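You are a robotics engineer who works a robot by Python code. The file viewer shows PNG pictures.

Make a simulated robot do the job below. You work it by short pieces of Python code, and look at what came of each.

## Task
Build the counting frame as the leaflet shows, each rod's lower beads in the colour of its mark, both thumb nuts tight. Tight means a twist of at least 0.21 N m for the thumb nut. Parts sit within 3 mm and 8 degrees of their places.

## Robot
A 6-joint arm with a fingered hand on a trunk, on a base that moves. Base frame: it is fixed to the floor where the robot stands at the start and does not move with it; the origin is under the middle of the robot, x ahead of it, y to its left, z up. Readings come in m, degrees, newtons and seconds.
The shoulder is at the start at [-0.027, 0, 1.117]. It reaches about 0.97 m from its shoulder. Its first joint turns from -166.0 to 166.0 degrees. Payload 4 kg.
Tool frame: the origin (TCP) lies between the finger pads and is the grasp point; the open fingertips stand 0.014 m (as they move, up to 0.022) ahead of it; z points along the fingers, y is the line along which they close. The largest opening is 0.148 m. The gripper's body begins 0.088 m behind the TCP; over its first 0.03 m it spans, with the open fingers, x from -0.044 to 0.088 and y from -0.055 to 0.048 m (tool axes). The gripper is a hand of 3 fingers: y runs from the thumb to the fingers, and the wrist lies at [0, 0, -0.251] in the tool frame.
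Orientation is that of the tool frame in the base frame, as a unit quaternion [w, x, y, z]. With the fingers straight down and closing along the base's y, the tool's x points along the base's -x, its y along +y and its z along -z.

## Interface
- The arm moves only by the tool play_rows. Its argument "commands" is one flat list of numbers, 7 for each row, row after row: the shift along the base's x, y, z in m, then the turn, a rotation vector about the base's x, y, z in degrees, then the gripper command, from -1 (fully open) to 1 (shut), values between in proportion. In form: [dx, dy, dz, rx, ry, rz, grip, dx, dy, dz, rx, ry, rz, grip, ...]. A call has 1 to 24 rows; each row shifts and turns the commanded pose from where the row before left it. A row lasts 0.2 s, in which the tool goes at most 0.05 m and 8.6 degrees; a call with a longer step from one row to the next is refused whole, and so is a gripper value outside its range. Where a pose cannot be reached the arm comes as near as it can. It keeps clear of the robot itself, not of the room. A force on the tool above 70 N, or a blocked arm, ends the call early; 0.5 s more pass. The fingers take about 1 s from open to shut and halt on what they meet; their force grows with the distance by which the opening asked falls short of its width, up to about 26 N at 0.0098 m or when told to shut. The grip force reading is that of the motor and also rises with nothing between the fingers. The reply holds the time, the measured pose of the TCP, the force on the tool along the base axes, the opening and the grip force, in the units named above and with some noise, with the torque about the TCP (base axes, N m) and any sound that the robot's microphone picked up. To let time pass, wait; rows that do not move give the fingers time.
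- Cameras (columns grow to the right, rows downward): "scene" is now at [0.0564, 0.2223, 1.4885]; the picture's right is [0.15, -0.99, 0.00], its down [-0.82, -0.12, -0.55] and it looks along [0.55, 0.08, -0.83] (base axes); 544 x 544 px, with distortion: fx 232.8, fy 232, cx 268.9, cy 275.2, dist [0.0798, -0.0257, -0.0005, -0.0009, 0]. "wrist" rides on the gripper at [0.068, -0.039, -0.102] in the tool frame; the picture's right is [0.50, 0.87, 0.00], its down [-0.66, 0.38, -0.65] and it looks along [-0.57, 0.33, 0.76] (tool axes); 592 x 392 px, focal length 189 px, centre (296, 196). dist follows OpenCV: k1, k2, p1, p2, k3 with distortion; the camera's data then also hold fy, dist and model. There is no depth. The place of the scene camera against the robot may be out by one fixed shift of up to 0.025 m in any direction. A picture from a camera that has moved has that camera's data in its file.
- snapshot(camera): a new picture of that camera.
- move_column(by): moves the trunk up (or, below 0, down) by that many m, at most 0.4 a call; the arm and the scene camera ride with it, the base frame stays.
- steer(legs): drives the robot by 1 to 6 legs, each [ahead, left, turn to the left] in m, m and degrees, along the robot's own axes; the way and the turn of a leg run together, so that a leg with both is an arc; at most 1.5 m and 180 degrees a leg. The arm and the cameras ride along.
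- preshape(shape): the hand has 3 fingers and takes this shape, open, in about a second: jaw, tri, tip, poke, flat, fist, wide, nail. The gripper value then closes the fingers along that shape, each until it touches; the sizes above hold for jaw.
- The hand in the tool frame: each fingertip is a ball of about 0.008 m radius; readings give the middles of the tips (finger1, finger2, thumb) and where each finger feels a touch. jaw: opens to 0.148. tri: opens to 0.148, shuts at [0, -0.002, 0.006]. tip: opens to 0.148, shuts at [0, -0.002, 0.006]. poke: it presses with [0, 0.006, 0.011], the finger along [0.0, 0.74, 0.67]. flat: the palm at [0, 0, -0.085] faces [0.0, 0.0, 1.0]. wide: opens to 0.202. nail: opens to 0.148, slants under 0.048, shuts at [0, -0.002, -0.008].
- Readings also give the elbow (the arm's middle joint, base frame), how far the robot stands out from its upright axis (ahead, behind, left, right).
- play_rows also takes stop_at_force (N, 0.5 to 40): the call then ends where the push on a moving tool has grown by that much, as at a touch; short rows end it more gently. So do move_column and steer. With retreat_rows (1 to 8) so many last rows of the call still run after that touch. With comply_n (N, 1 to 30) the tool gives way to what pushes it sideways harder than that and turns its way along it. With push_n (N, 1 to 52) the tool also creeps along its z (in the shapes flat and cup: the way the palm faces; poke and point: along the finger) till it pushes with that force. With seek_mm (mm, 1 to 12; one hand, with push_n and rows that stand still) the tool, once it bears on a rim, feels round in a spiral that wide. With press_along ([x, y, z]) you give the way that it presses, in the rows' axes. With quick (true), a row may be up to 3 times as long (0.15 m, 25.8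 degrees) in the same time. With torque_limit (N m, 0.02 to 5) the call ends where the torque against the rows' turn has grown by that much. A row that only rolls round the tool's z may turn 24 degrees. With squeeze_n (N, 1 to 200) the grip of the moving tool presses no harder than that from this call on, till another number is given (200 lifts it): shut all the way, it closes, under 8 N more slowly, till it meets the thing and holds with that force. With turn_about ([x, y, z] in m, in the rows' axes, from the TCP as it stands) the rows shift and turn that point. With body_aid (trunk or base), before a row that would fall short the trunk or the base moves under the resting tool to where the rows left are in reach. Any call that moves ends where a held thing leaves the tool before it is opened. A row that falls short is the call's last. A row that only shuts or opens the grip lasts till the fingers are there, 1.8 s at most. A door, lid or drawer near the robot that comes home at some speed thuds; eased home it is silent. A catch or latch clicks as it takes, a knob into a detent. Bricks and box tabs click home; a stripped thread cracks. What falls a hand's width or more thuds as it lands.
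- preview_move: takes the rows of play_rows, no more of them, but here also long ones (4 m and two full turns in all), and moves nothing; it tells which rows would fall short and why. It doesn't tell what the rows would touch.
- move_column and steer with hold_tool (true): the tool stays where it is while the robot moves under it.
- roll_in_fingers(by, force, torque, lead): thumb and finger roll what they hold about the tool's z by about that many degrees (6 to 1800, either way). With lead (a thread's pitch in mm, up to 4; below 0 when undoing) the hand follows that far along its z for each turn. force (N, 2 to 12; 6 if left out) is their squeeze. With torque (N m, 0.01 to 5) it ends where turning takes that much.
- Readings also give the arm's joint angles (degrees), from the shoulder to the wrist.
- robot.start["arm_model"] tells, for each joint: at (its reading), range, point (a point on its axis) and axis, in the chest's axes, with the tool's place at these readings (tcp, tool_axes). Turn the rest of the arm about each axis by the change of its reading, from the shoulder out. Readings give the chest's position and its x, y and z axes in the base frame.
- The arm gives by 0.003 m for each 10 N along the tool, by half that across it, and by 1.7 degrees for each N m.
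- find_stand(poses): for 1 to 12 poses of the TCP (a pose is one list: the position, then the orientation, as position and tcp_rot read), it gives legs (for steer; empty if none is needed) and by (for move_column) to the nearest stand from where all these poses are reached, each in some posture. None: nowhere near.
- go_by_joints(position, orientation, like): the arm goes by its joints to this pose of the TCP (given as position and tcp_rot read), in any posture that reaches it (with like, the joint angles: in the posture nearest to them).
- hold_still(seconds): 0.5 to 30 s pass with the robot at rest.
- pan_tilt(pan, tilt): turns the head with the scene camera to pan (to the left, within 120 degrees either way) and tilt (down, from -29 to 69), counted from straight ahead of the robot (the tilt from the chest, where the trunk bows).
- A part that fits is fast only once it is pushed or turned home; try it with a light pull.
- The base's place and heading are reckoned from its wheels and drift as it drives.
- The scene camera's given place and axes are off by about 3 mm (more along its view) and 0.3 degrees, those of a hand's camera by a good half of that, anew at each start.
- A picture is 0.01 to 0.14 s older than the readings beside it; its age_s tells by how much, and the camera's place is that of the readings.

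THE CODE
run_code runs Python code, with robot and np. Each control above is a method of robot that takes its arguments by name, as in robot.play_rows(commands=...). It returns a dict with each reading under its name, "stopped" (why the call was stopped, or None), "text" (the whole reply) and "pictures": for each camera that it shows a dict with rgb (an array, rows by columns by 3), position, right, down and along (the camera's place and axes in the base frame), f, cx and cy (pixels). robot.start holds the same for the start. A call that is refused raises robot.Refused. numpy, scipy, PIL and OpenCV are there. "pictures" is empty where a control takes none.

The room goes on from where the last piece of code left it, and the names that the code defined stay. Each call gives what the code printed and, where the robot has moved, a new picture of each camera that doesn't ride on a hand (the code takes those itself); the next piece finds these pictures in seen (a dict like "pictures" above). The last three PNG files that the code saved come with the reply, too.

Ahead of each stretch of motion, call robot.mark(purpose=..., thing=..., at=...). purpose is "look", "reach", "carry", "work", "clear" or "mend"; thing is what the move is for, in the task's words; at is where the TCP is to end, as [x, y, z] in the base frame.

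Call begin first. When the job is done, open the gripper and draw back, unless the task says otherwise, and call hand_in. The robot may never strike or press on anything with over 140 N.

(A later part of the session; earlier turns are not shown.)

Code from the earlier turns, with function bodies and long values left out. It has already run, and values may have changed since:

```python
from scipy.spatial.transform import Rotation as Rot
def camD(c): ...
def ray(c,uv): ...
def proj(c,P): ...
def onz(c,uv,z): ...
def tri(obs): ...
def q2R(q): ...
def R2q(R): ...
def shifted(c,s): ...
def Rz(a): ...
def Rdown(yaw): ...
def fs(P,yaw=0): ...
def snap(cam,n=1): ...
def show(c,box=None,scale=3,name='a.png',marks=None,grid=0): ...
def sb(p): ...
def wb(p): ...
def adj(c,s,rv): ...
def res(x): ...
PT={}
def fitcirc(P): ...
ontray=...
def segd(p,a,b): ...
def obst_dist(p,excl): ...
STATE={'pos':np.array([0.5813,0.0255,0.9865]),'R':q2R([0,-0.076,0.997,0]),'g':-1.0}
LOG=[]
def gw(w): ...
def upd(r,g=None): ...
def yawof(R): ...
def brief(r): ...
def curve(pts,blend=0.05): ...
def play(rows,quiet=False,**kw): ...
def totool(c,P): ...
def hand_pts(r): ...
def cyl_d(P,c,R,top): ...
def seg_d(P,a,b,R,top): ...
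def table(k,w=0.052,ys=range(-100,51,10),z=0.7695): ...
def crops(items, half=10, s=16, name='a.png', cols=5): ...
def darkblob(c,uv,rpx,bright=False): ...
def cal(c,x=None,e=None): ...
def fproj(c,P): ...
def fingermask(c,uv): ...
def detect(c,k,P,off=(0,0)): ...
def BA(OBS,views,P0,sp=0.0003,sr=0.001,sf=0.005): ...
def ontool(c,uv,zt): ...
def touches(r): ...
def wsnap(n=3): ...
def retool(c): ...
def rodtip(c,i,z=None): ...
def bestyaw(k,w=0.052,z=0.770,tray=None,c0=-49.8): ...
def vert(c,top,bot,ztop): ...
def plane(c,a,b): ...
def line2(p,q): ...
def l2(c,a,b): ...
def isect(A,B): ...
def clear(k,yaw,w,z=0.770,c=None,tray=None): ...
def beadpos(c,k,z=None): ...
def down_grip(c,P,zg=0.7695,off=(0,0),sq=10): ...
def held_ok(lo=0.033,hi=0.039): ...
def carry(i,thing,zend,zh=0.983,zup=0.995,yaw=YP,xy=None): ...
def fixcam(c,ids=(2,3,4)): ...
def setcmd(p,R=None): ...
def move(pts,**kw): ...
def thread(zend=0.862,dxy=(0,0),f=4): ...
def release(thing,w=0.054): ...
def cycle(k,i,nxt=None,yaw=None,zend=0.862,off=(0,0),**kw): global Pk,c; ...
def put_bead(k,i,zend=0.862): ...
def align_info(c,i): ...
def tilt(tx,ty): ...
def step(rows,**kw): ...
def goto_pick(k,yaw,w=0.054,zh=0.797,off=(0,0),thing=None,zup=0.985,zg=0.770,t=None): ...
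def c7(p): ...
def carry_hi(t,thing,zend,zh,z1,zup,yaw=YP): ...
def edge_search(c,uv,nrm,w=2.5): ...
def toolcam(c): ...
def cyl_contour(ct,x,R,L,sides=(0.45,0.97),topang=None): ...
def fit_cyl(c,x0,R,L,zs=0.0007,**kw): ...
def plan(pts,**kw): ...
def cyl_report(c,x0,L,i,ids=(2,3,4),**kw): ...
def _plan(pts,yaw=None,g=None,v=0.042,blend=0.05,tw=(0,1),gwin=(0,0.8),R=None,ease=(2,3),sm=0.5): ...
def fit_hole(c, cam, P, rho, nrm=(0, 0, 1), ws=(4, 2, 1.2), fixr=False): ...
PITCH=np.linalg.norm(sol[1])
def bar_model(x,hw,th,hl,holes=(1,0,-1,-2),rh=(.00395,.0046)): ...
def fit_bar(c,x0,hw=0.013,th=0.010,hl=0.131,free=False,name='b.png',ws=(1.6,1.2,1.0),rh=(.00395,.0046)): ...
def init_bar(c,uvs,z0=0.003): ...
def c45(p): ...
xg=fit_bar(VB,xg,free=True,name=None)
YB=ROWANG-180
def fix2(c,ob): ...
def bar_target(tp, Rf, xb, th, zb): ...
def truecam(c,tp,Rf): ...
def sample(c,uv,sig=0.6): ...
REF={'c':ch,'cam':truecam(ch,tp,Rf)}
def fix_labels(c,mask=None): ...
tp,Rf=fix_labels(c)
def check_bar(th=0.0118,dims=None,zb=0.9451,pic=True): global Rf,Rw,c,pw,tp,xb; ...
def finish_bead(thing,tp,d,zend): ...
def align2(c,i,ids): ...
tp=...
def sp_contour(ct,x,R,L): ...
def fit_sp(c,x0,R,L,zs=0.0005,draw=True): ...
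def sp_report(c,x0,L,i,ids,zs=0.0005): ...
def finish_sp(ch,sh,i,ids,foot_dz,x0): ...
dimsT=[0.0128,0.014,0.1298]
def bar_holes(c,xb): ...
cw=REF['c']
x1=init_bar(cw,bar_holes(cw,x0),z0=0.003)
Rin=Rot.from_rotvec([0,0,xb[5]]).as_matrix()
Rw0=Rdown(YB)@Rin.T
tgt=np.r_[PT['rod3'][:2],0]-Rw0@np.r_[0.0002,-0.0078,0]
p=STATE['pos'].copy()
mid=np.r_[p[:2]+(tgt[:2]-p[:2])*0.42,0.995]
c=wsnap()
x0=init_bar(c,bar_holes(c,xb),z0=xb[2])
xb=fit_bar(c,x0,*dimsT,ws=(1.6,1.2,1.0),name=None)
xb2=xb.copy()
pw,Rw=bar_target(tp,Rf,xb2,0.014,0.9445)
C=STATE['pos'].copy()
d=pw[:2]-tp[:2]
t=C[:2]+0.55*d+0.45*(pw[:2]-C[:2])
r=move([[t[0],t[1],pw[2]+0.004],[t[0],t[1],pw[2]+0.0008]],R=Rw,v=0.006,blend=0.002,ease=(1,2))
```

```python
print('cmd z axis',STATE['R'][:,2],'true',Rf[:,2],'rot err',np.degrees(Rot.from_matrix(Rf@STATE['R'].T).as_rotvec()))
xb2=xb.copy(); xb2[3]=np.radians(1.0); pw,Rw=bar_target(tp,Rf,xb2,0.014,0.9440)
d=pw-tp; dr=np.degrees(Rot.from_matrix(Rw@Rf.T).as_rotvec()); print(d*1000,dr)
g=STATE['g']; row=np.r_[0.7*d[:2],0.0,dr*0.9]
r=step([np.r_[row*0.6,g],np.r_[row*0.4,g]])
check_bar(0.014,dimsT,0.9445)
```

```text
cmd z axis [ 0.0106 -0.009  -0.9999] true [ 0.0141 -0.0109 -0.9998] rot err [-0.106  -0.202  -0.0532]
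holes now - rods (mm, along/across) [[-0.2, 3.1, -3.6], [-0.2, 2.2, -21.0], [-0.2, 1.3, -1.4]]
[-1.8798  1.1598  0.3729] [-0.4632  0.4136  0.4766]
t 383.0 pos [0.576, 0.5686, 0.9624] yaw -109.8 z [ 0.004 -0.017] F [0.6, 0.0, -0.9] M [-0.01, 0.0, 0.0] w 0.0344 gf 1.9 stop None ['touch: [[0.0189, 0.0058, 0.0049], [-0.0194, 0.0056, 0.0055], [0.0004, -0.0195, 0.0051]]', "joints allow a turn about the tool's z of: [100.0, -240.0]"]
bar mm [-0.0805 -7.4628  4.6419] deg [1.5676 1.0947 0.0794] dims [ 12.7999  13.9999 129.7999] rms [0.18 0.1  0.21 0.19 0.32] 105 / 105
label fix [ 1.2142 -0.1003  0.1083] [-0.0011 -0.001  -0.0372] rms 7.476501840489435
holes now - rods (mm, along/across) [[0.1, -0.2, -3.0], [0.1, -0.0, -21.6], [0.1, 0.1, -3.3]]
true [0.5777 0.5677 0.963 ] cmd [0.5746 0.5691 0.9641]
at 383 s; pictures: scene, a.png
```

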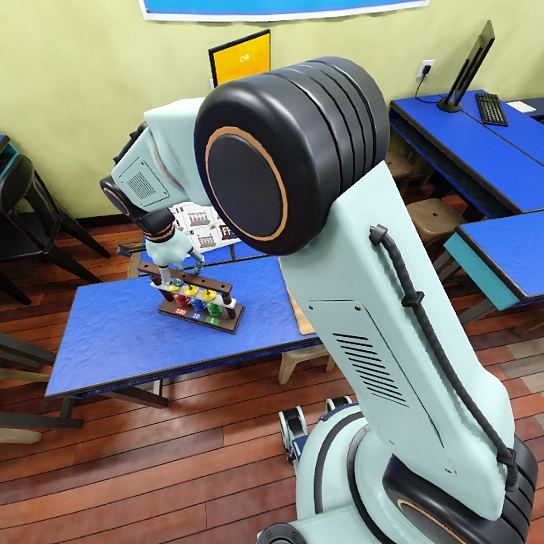

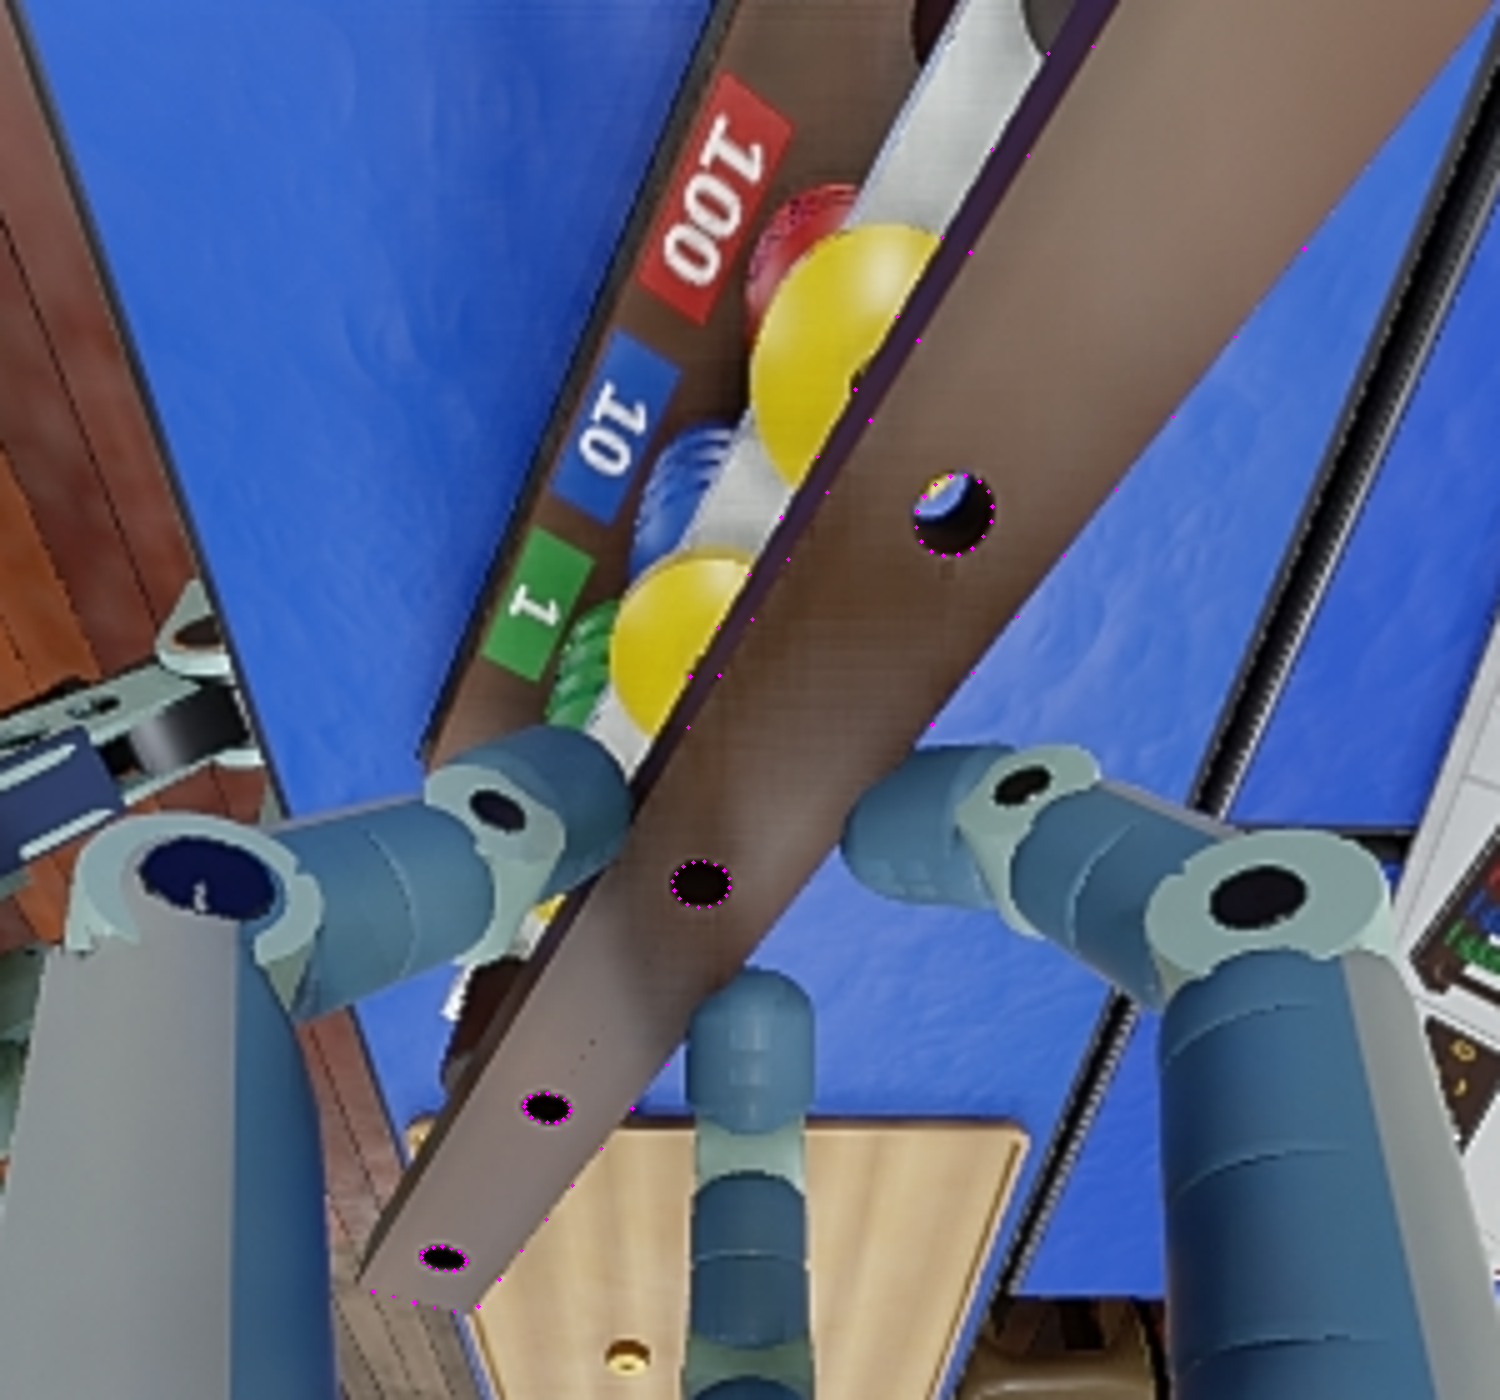

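```python
g=STATE['g']
r=step([[0,0,-0.0025,0,0,0,g],[0,0,-0.0025,0,0,0,g],[0,0,-0.002,0,0,0,g]],stop_at_force=2.5)
check_bar(0.014,dimsT,0.9445)
```

```text
t 383.9 pos [0.5756, 0.569, 0.9554] yaw -109.9 z [ 0.004 -0.017] F [0.5, 0.0, -1.1] M [-0.02, 0.01, -0.01] w 0.0344 gf 1.8 stop None ['touch: [[0.0187, 0.0055, 0.0054], [-0.0195, 0.006, 0.0052], [0.0003, -0.0199, 0.0062]]', "joints allow a turn about the tool's z of: [100.0, -240.0]"]
bar mm [-0.0772 -7.4239  4.6784] deg [1.3231 0.9926 0.1187] dims [ 12.7999  13.9999 129.7999] rms [0.18 0.1  0.22 0.11 0.3 ] 105 / 105
label fix [0.6658 0.6452 0.303 ] [-0.0014 -0.0003  0.0859] rms 7.50778103944214
holes now - rods (mm, along/across) [[-0.1, -0.6, 3.2], [-0.1, -0.6, -15.6], [-0.1, -0.5, 2.7]]
true [0.577  0.5677 0.9569] cmd [0.5746 0.5691 0.9571]
at 384 s; pictures: scene, a.png
```

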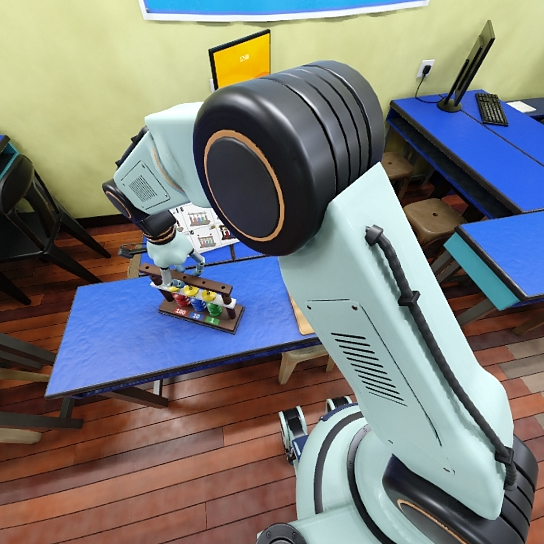

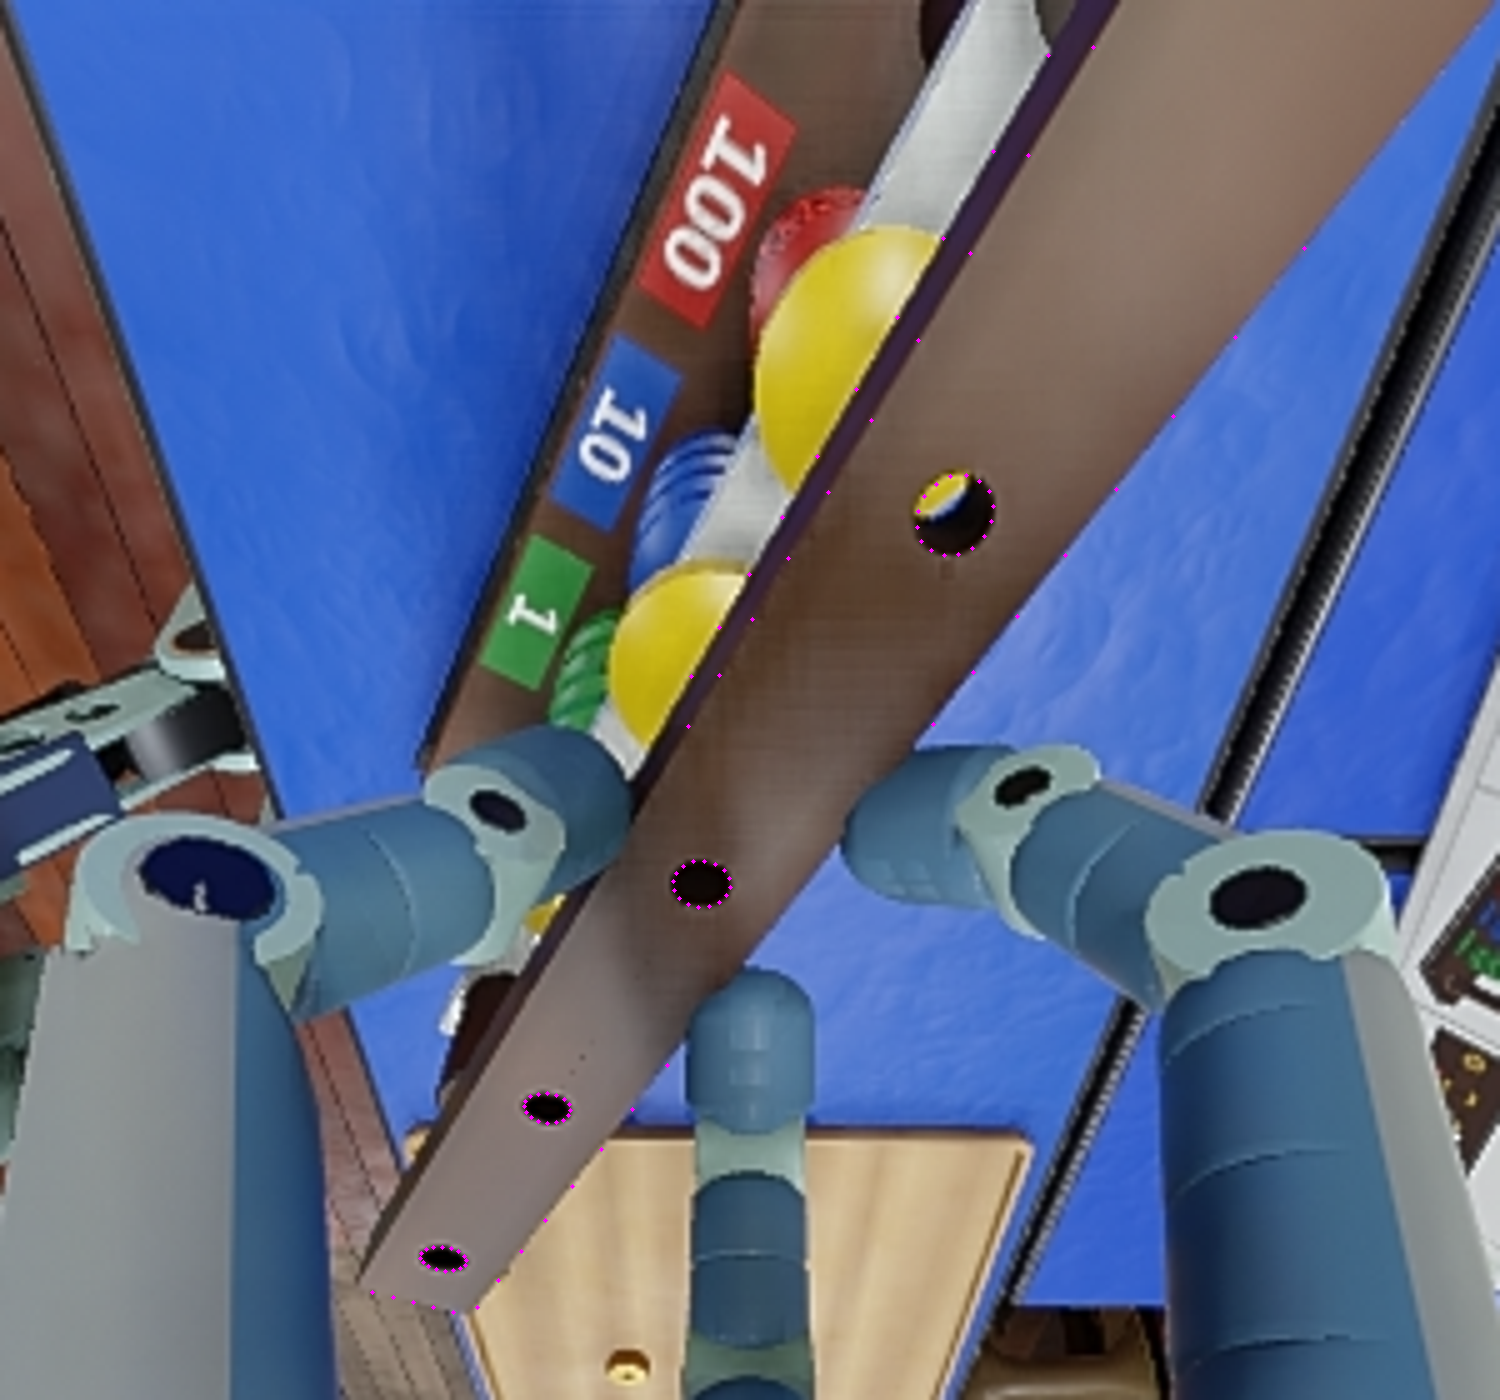

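```python
g=STATE['g']; dz=0.9272-STATE['pos'][2]; n=6
rows=np.zeros((n,7)); rows[:,6]=g; rows[:,2]=dz/n; rows[:3,0]=0.0005; rows[:3,1]=-0.0002
r=step(rows,stop_at_force=3)
check_bar(0.014,dimsT,0.910)
print('bar top z',(tp+Rf@xb[:3])[2])
```

```text
t 385.6 pos [0.5768, 0.5671, 0.9256] yaw -109.9 z [ 0.004 -0.017] F [-0.3, -0.3, 0.0] M [0.01, 0.03, -0.04] w 0.0341 gf 1.3 stop None ['touch: [[0.0216, 0.0067, 0.0], [-0.0201, 0.006, 0.0003], [-0.0005, -0.0202, -0.0004]]', "joints allow a turn about the tool's z of: [100.0, -240.0]"]
bar mm [-0.578  -7.5784  1.2028] deg [ 4.3532  1.519  -0.077 ] dims [ 12.7999  13.9999 129.7999] rms [0.43 0.02 0.09 0.25 0.  ] 24 / 105
label fix [0.7255 0.9834 1.5075] [-0.0005 -0.0005 -0.0134] rms 7.863068137973562
holes now - rods (mm, along/across) [[-0.7, -0.3, 29.4], [-0.7, 0.1, 11.6], [-0.7, 0.5, 30.8]]
true [0.5784 0.5669 0.9263] cmd [0.5761 0.5685 0.9272]
bar top z 0.9249909022503143
at 386 s; pictures: scene, a.png
```

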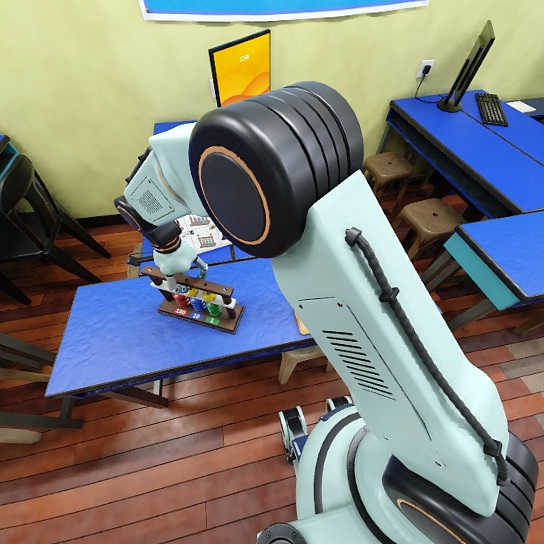

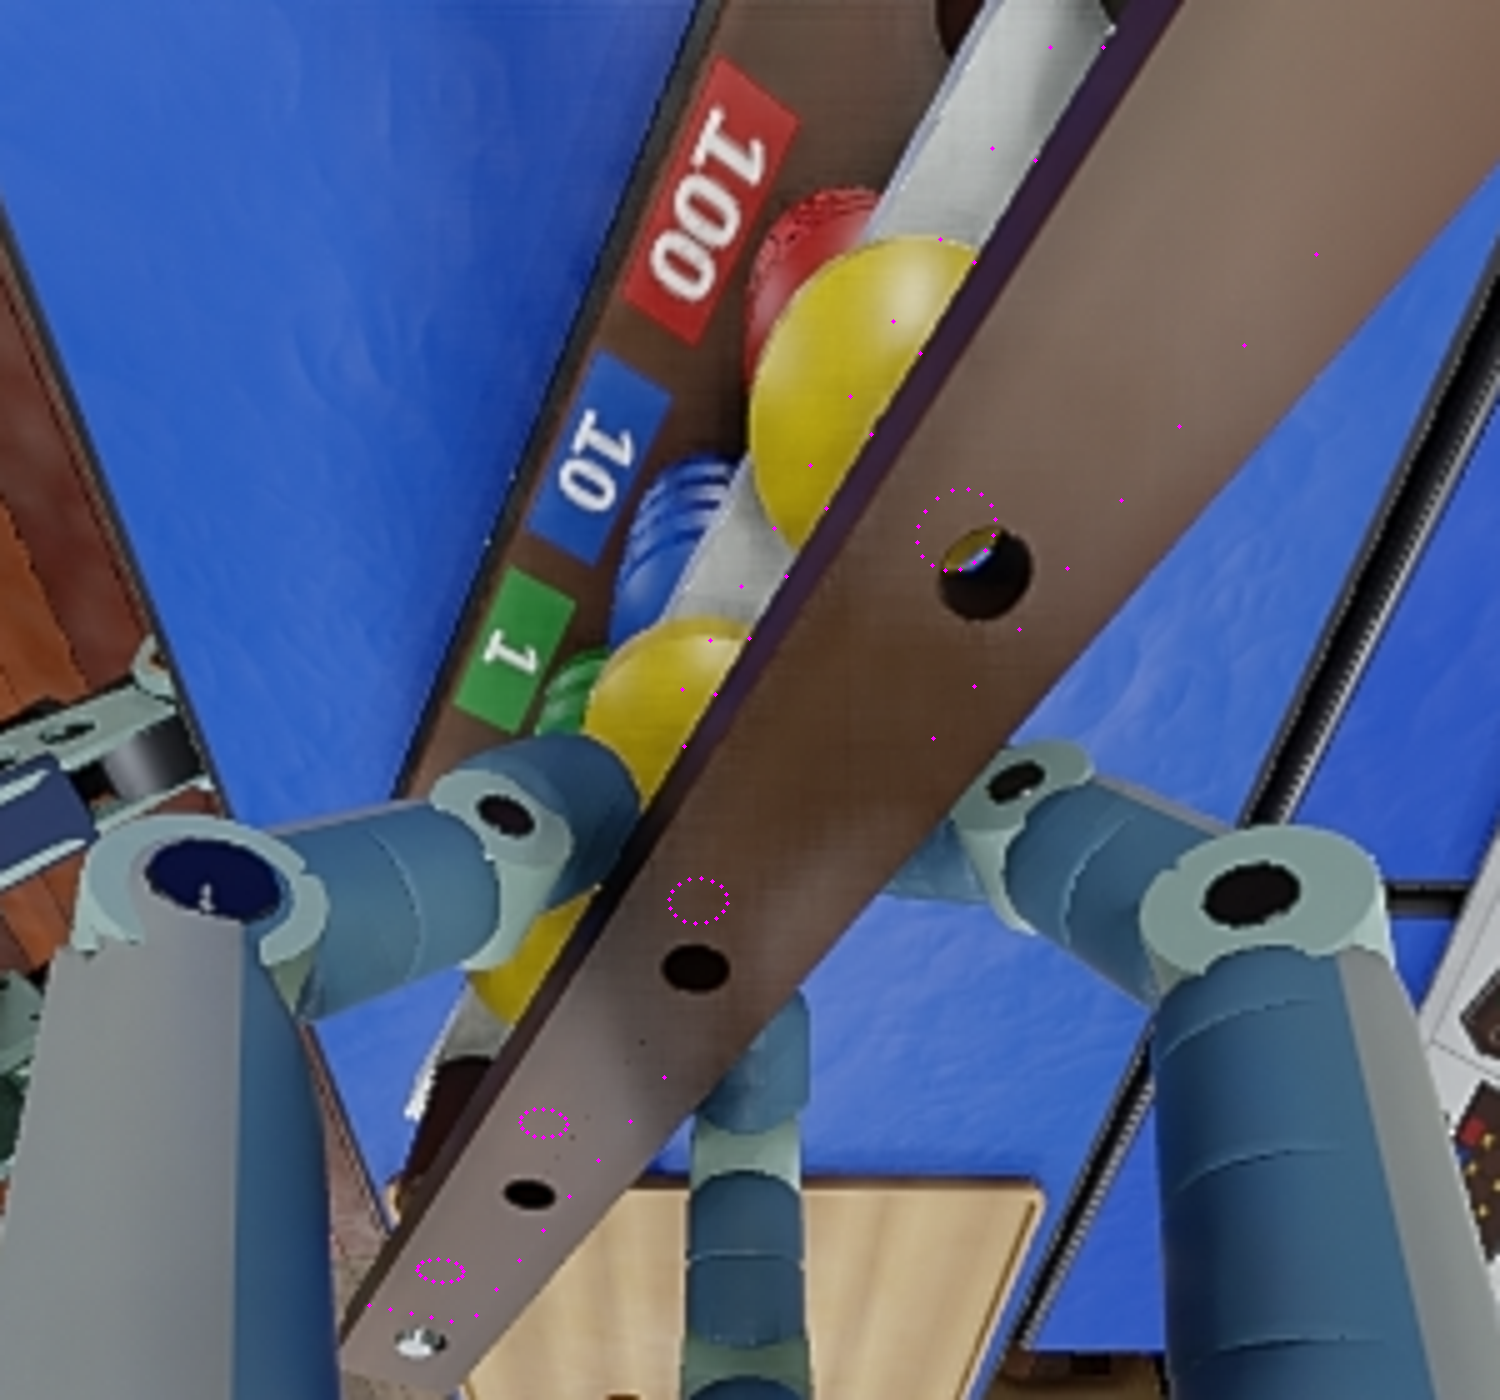

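```python
uv4=np.array([[986,573],[696,968],[529,1194],[420,1342]])/5+[150,0]
x0=init_bar(c,uv4,z0=-0.012); print(x0)
xb=fit_bar(c,x0,*dimsT,ws=(1.6,1.2,1.0),name=None)
check_bar(0.014,dimsT,0.910)
Rbar=Rf@Rot.from_rotvec(xb[3:6]).as_matrix()
print('bar top z',[(tp+Rf@xb[:3]+Rbar[:,0]*j*PITCH)[2] for j in (2,1,0,-1,-2)],'roll',np.degrees(np.arcsin(Rbar[2,1])))
print(STATE['r']['text'])
cs=snap('scene',4); show(cs,(125,230,265,350),8,'b.png')
```

```text
[-0.0003 -0.0075 -0.013   0.      0.0145  0.0026]
bar mm [ -0.5992  -7.3152 -12.9532] deg [0.6347 0.8981 0.1497] dims [ 12.7999  13.9999 129.7999] rms [0.24 0.12 0.08 0.11 0.33] 105 / 105
bar mm [ -0.6104  -7.2924 -12.9328] deg [0.6401 0.8974 0.1322] dims [ 12.7999  13.9999 129.7999] rms [0.26 0.14 0.08 0.09 0.25] 105 / 105
label fix [0.727  0.9837 1.5071] [-0.0005 -0.0005 -0.0143] rms 7.865896909444114
holes now - rods (mm, along/across) [[-0.7, 1.1, 16.4], [-0.7, 1.1, -2.5], [-0.7, 1.2, 15.5]]
true [0.5784 0.5669 0.9263] cmd [0.5761 0.5685 0.9272]
bar top z [np.float64(0.9389505051851456), np.float64(0.9390386382360061), np.float64(0.9391267712868665), np.float64(0.9392149043377269), np.float64(0.9393030373885874)] roll -0.012420684329491756
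time_s: 385.6
position: [0.5768, 0.5671, 0.9256]
tcp_rot: [0.008, 0.819, 0.574, -0.003]
force: [-0.3, -0.3, 0.0]
moment: [0.01, 0.03, -0.04]
width: 0.0341
gripper_force: 1.3
shape: jaw
fingertips: [[0.0189, 0.0125, 0.0046], [-0.0204, 0.0123, 0.0048], [0.0003, -0.0253, 0.006]]
touch: [[0.0216, 0.0067, 0.0], [-0.0201, 0.006, 0.0003], [-0.0005, -0.0202, -0.0004]]
joint angles: [-37.4, 37.2, 0.0, 84.8, -7.3, 52.5, 70.3]
elbow: [0.3825, 0.3483, 1.3618]
joints allow a turn about the tool's z of: [100.0, -240.0]
trunk travel left (down, up): [-0.267, 0.05]
robot x, y, heading: [0.196, 0.1634, 8.7]
stands out: [0.499, 0.283, 0.452, 0.26]
chest position: [0.138, 0.1538, 1.1211]
chest axes: [[0.9787, 0.1501, -0.14], [-0.1516, 0.9884, 0.0], [0.1384, 0.0212, 0.9902]]
head pan, tilt: [-12.0, 56.0]
at 386 s; pictures: a.png, b.png
```

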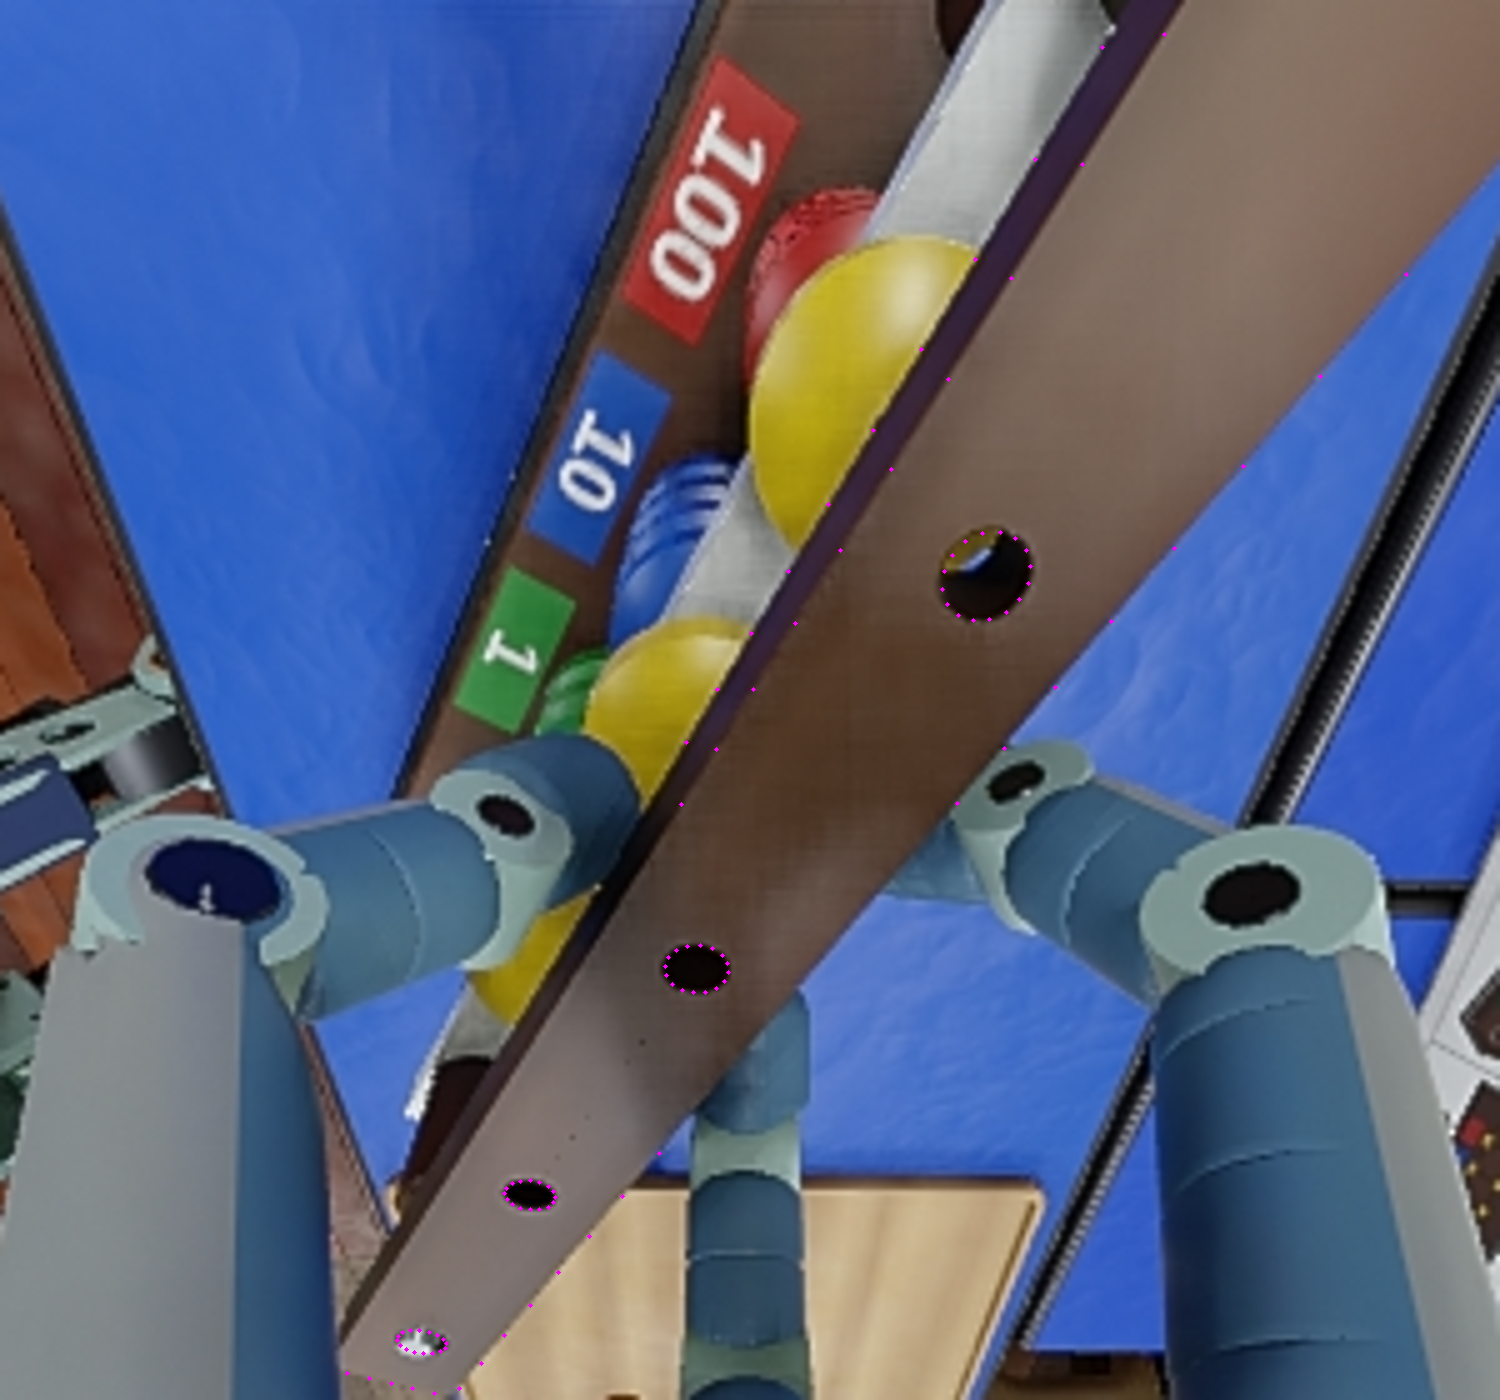

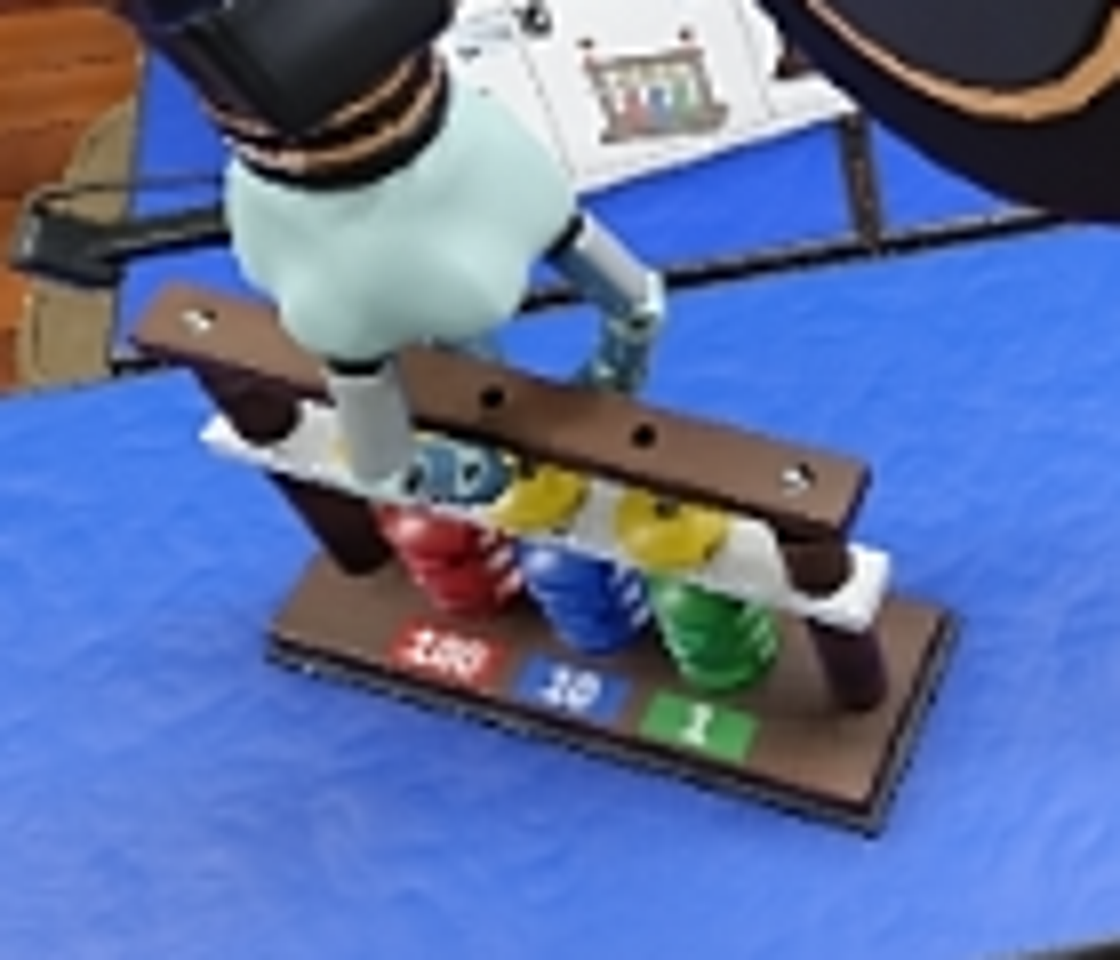

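```python
robot.mark(purpose='mend',thing='top bar',at=[0.5776,0.5679,0.912])
g=STATE['g']
r=step([[-0.0007,0.0005,0,0,0,0,g],[-0.0005,0.0004,0,0,0,0,g]])
def rebar():
    global c,xb
    c=wsnap(); x0=init_bar(c,bar_holes(c,xb),z0=xb[2]); xb=fit_bar(c,x0,*dimsT,ws=(1.6,1.2,1.0),name=None)
    check_bar(0.014,dimsT,0.910)
    Rbar=Rf@Rot.from_rotvec(xb[3:6]).as_matrix()
    print('bar top z',np.round([(tp+Rf@xb[:3]+Rbar[:,0]*j*PITCH)[2] for j in (2,0,-2)],4),'roll',np.degrees(np.arcsin(Rbar[2,1])))
rebar()
```

```text
t 386.4 pos [0.576, 0.5698, 0.9249] yaw -109.9 z [ 0.004 -0.017] F [-1.3, -0.1, -1.3] M [0.02, 0.02, 0.01] w 0.0341 gf 0.5 stop None ['touch: [[0.0215, 0.0072, -0.0006], [-0.0221, 0.0058, 0.0005], [0.0006, -0.0194, 0.0006]]', "joints allow a turn about the tool's z of: [100.0, -240.0]"]
bar mm [ -0.6563  -7.0823 -13.137 ] deg [0.1308 1.061  0.1462] dims [ 12.7999  13.9999 129.8001] rms [0.21 0.09 0.16 0.07 0.19] 105 / 105
bar mm [ -0.7073  -7.064  -13.076 ] deg [0.1657 1.038  0.1194] dims [ 12.7999  13.9999 129.8001] rms [0.22 0.08 0.18 0.09 0.23] 105 / 105
label fix [0.8195 1.5328 0.5349] [-0.0014 -0.0003  0.0637] rms 8.055882601354389
holes now - rods (mm, along/across) [[-0.1, -0.7, 16.5], [-0.1, -0.6, -2.1], [-0.1, -0.5, 16.2]]
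true [0.5766 0.5682 0.9258] cmd [0.5749 0.5694 0.9272]
bar top z [0.9389 0.9387 0.9386] roll 0.5818057808641843
at 386 s; pictures: scene, a.png
```

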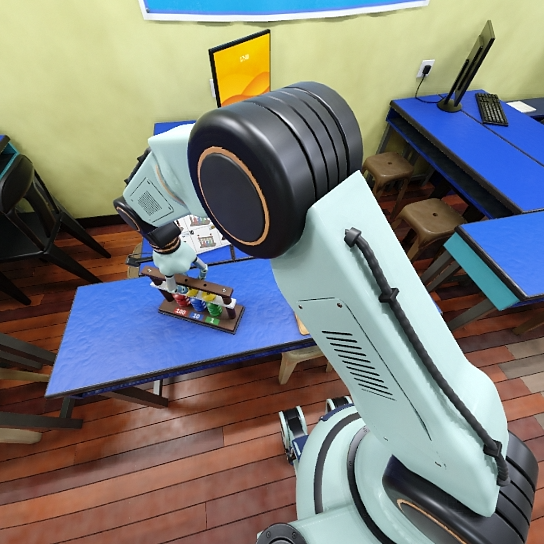

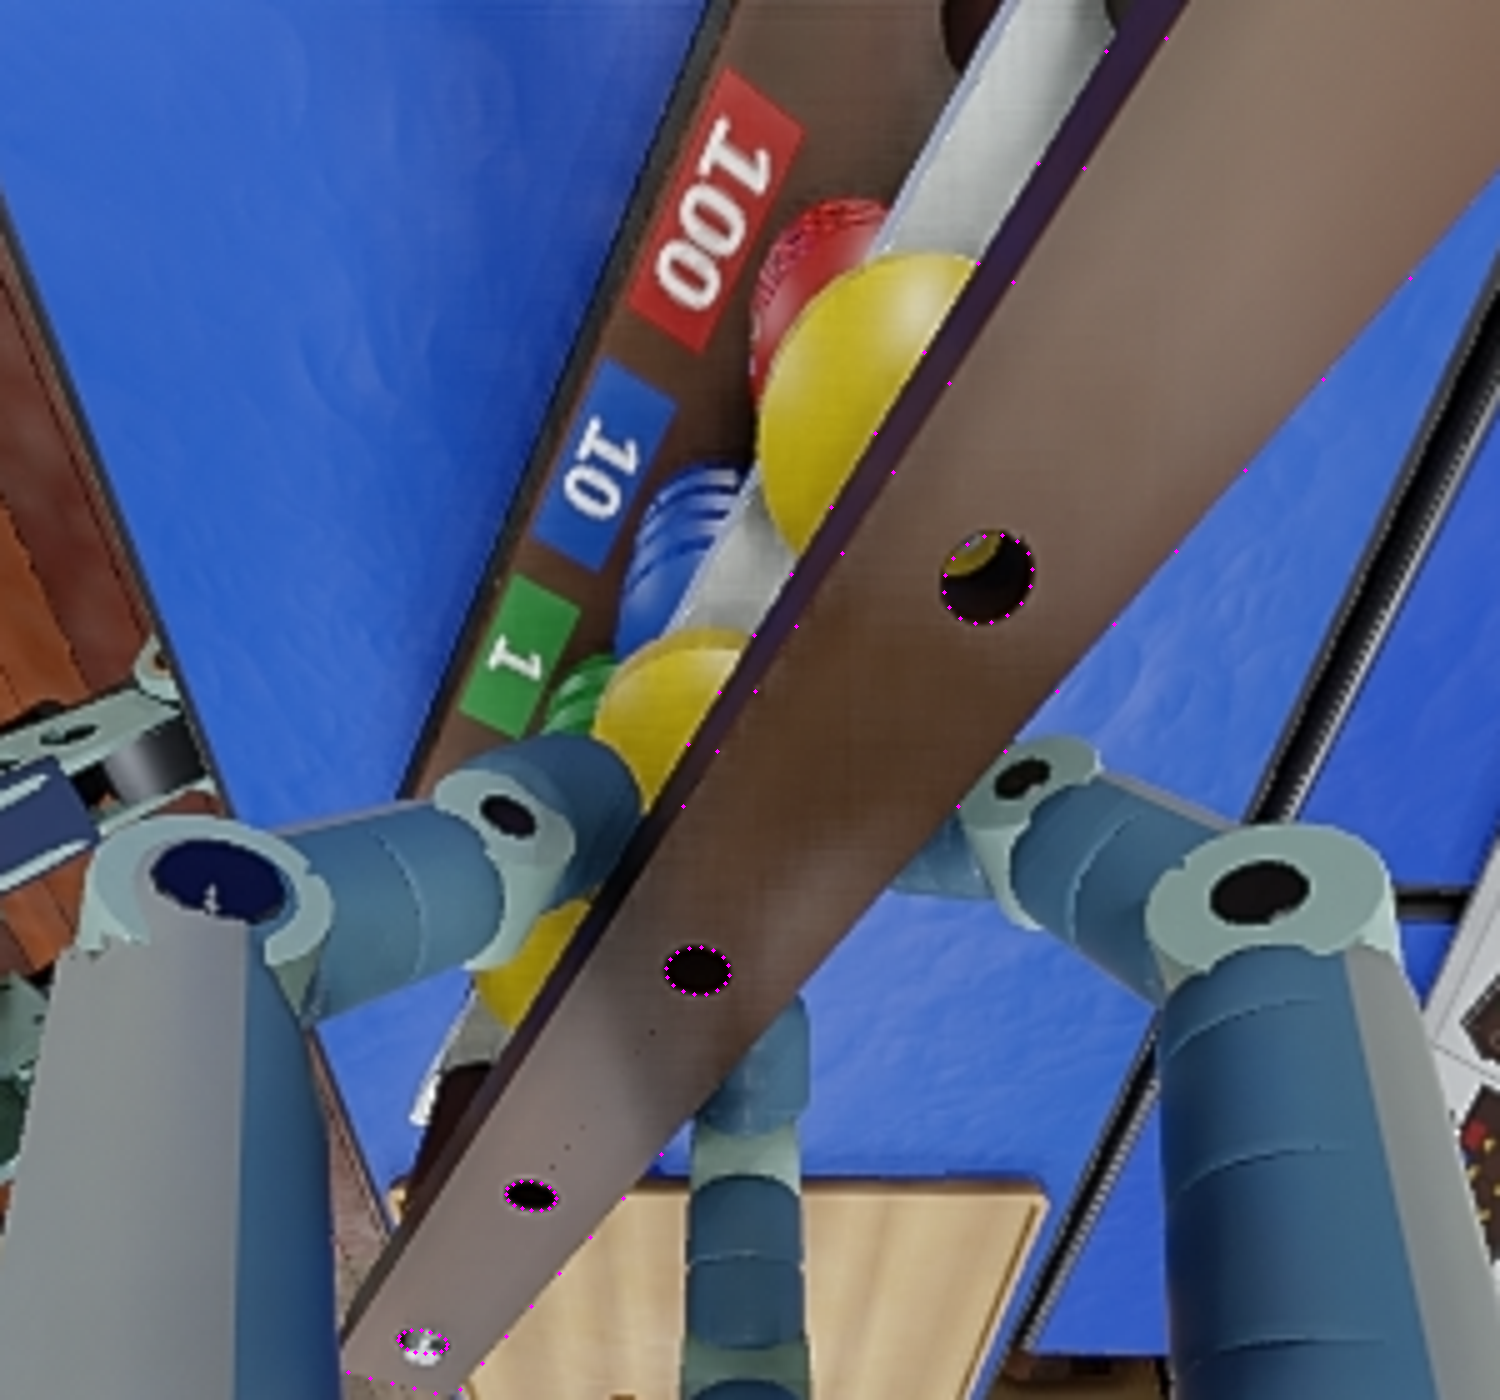

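```python
g=STATE['g']
r=step([[0.0002,-0.0001,-0.002,0,0,0,g],[0,0,-0.002,0,0,0,g]],stop_at_force=3)
rebar()
```

```text
t 387.1 pos [0.5766, 0.5688, 0.9228] yaw -109.9 z [ 0.004 -0.017] F [0.1, 0.4, -0.8] M [0.0, 0.0, 0.01] w 0.0341 gf 0.2 stop None ['touch: [[0.0214, 0.0067, 0.0006], [-0.0219, 0.0062, 0.0001], [0.0001, -0.0193, 0.0002]]', "joints allow a turn about the tool's z of: [100.0, -240.0]"]
bar mm [ -0.7057  -7.0387 -13.0757] deg [0.1981 0.9568 0.1899] dims [ 12.7999  14.0001 129.8001] rms [0.26 0.09 0.14 0.05 0.23] 105 / 105
bar mm [ -0.6863  -7.0746 -13.0853] deg [0.0417 0.9885 0.1156] dims [ 12.7999  13.9999 129.7999] rms [0.26 0.11 0.19 0.07 0.21] 105 / 105
label fix [ 0.3735 -0.3146 -0.379 ] [-0.0036 -0.0002  0.026 ] rms 8.054284427295364
holes now - rods (mm, along/across) [[-0.3, -0.1, 19.2], [-0.3, -0.0, 0.7], [-0.3, 0.0, 19.3]]
true [0.5771 0.5678 0.9228] cmd [0.5751 0.5693 0.9232]
bar top z [0.9362 0.9359 0.9355] roll 0.5211117728200931
at 387 s; pictures: scene, a.png
```

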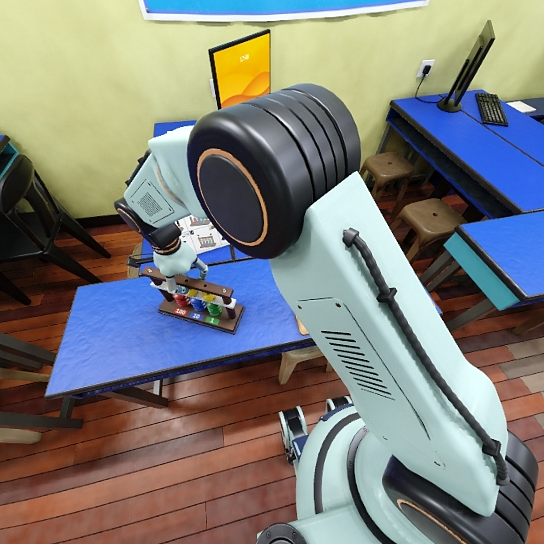

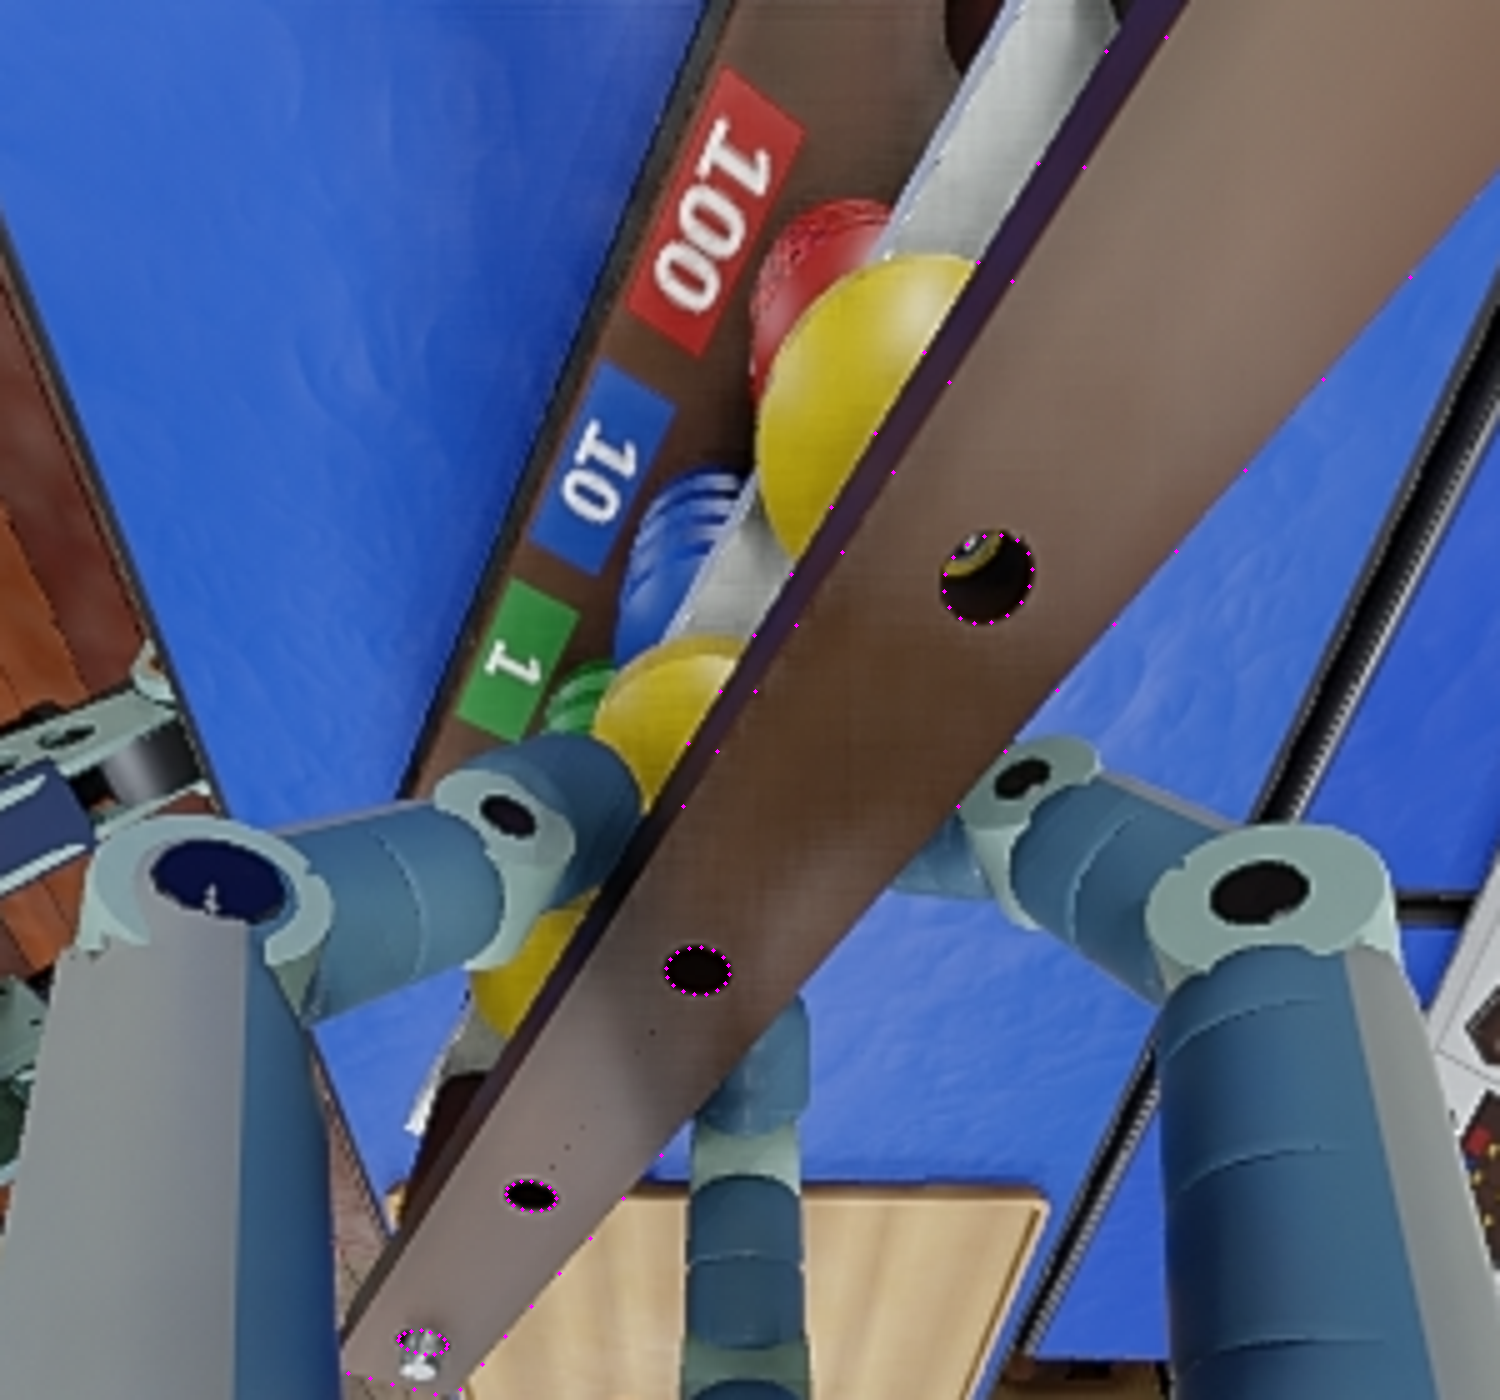

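```python
robot.mark(purpose='carry',thing='top bar',at=[0.5771,0.5678,0.910])
g=STATE['g']
r=step([[0,0,dz,0,0,0,g] for dz in (-0.004,-0.004,-0.003,-0.0025)],stop_at_force=3)
rebar()
```

```text
t 388.7 pos [0.5772, 0.568, 0.908] yaw -109.9 z [ 0.004 -0.017] F [-0.1, -0.3, 0.1] M [-0.01, 0.01, 0.01] w 0.0351 gf 0.1 stop stopped in row 4: the held thing left the tool; the commanded pose is now the measured one ["joints allow a turn about the tool's z of: [100.0, -240.0]", 'stopped in row 4: the held thing left the tool; the commanded pose is now the measured one']
bar mm [ -1.4622  -6.8247 -17.2018] deg [ 0.3008  1.5617 -0.09  ] dims [ 12.7999  13.9999 129.7999] rms [0.3  0.18 0.2  0.13 0.76] 104 / 105
bar mm [ -1.6351  -6.7646 -16.8659] deg [0.3572 0.9369 0.1141] dims [ 12.7999  13.9999 129.8001] rms [0.29 0.15 0.17 0.08 0.16] 105 / 105
label fix [ 0.039   0.4973 -0.8595] [-0.0037  0.0007  0.0153] rms 10.262146226676956
holes now - rods (mm, along/across) [[-0.7, -0.1, 30.0], [-0.7, 0.0, 11.3], [-0.7, 0.2, 29.6]]
true [0.5771 0.5683 0.9085] cmd [0.5751 0.5693 0.9097]
bar top z [0.9254 0.9253 0.9252] roll 0.24452111810070903
at 389 s; pictures: scene, a.png
```

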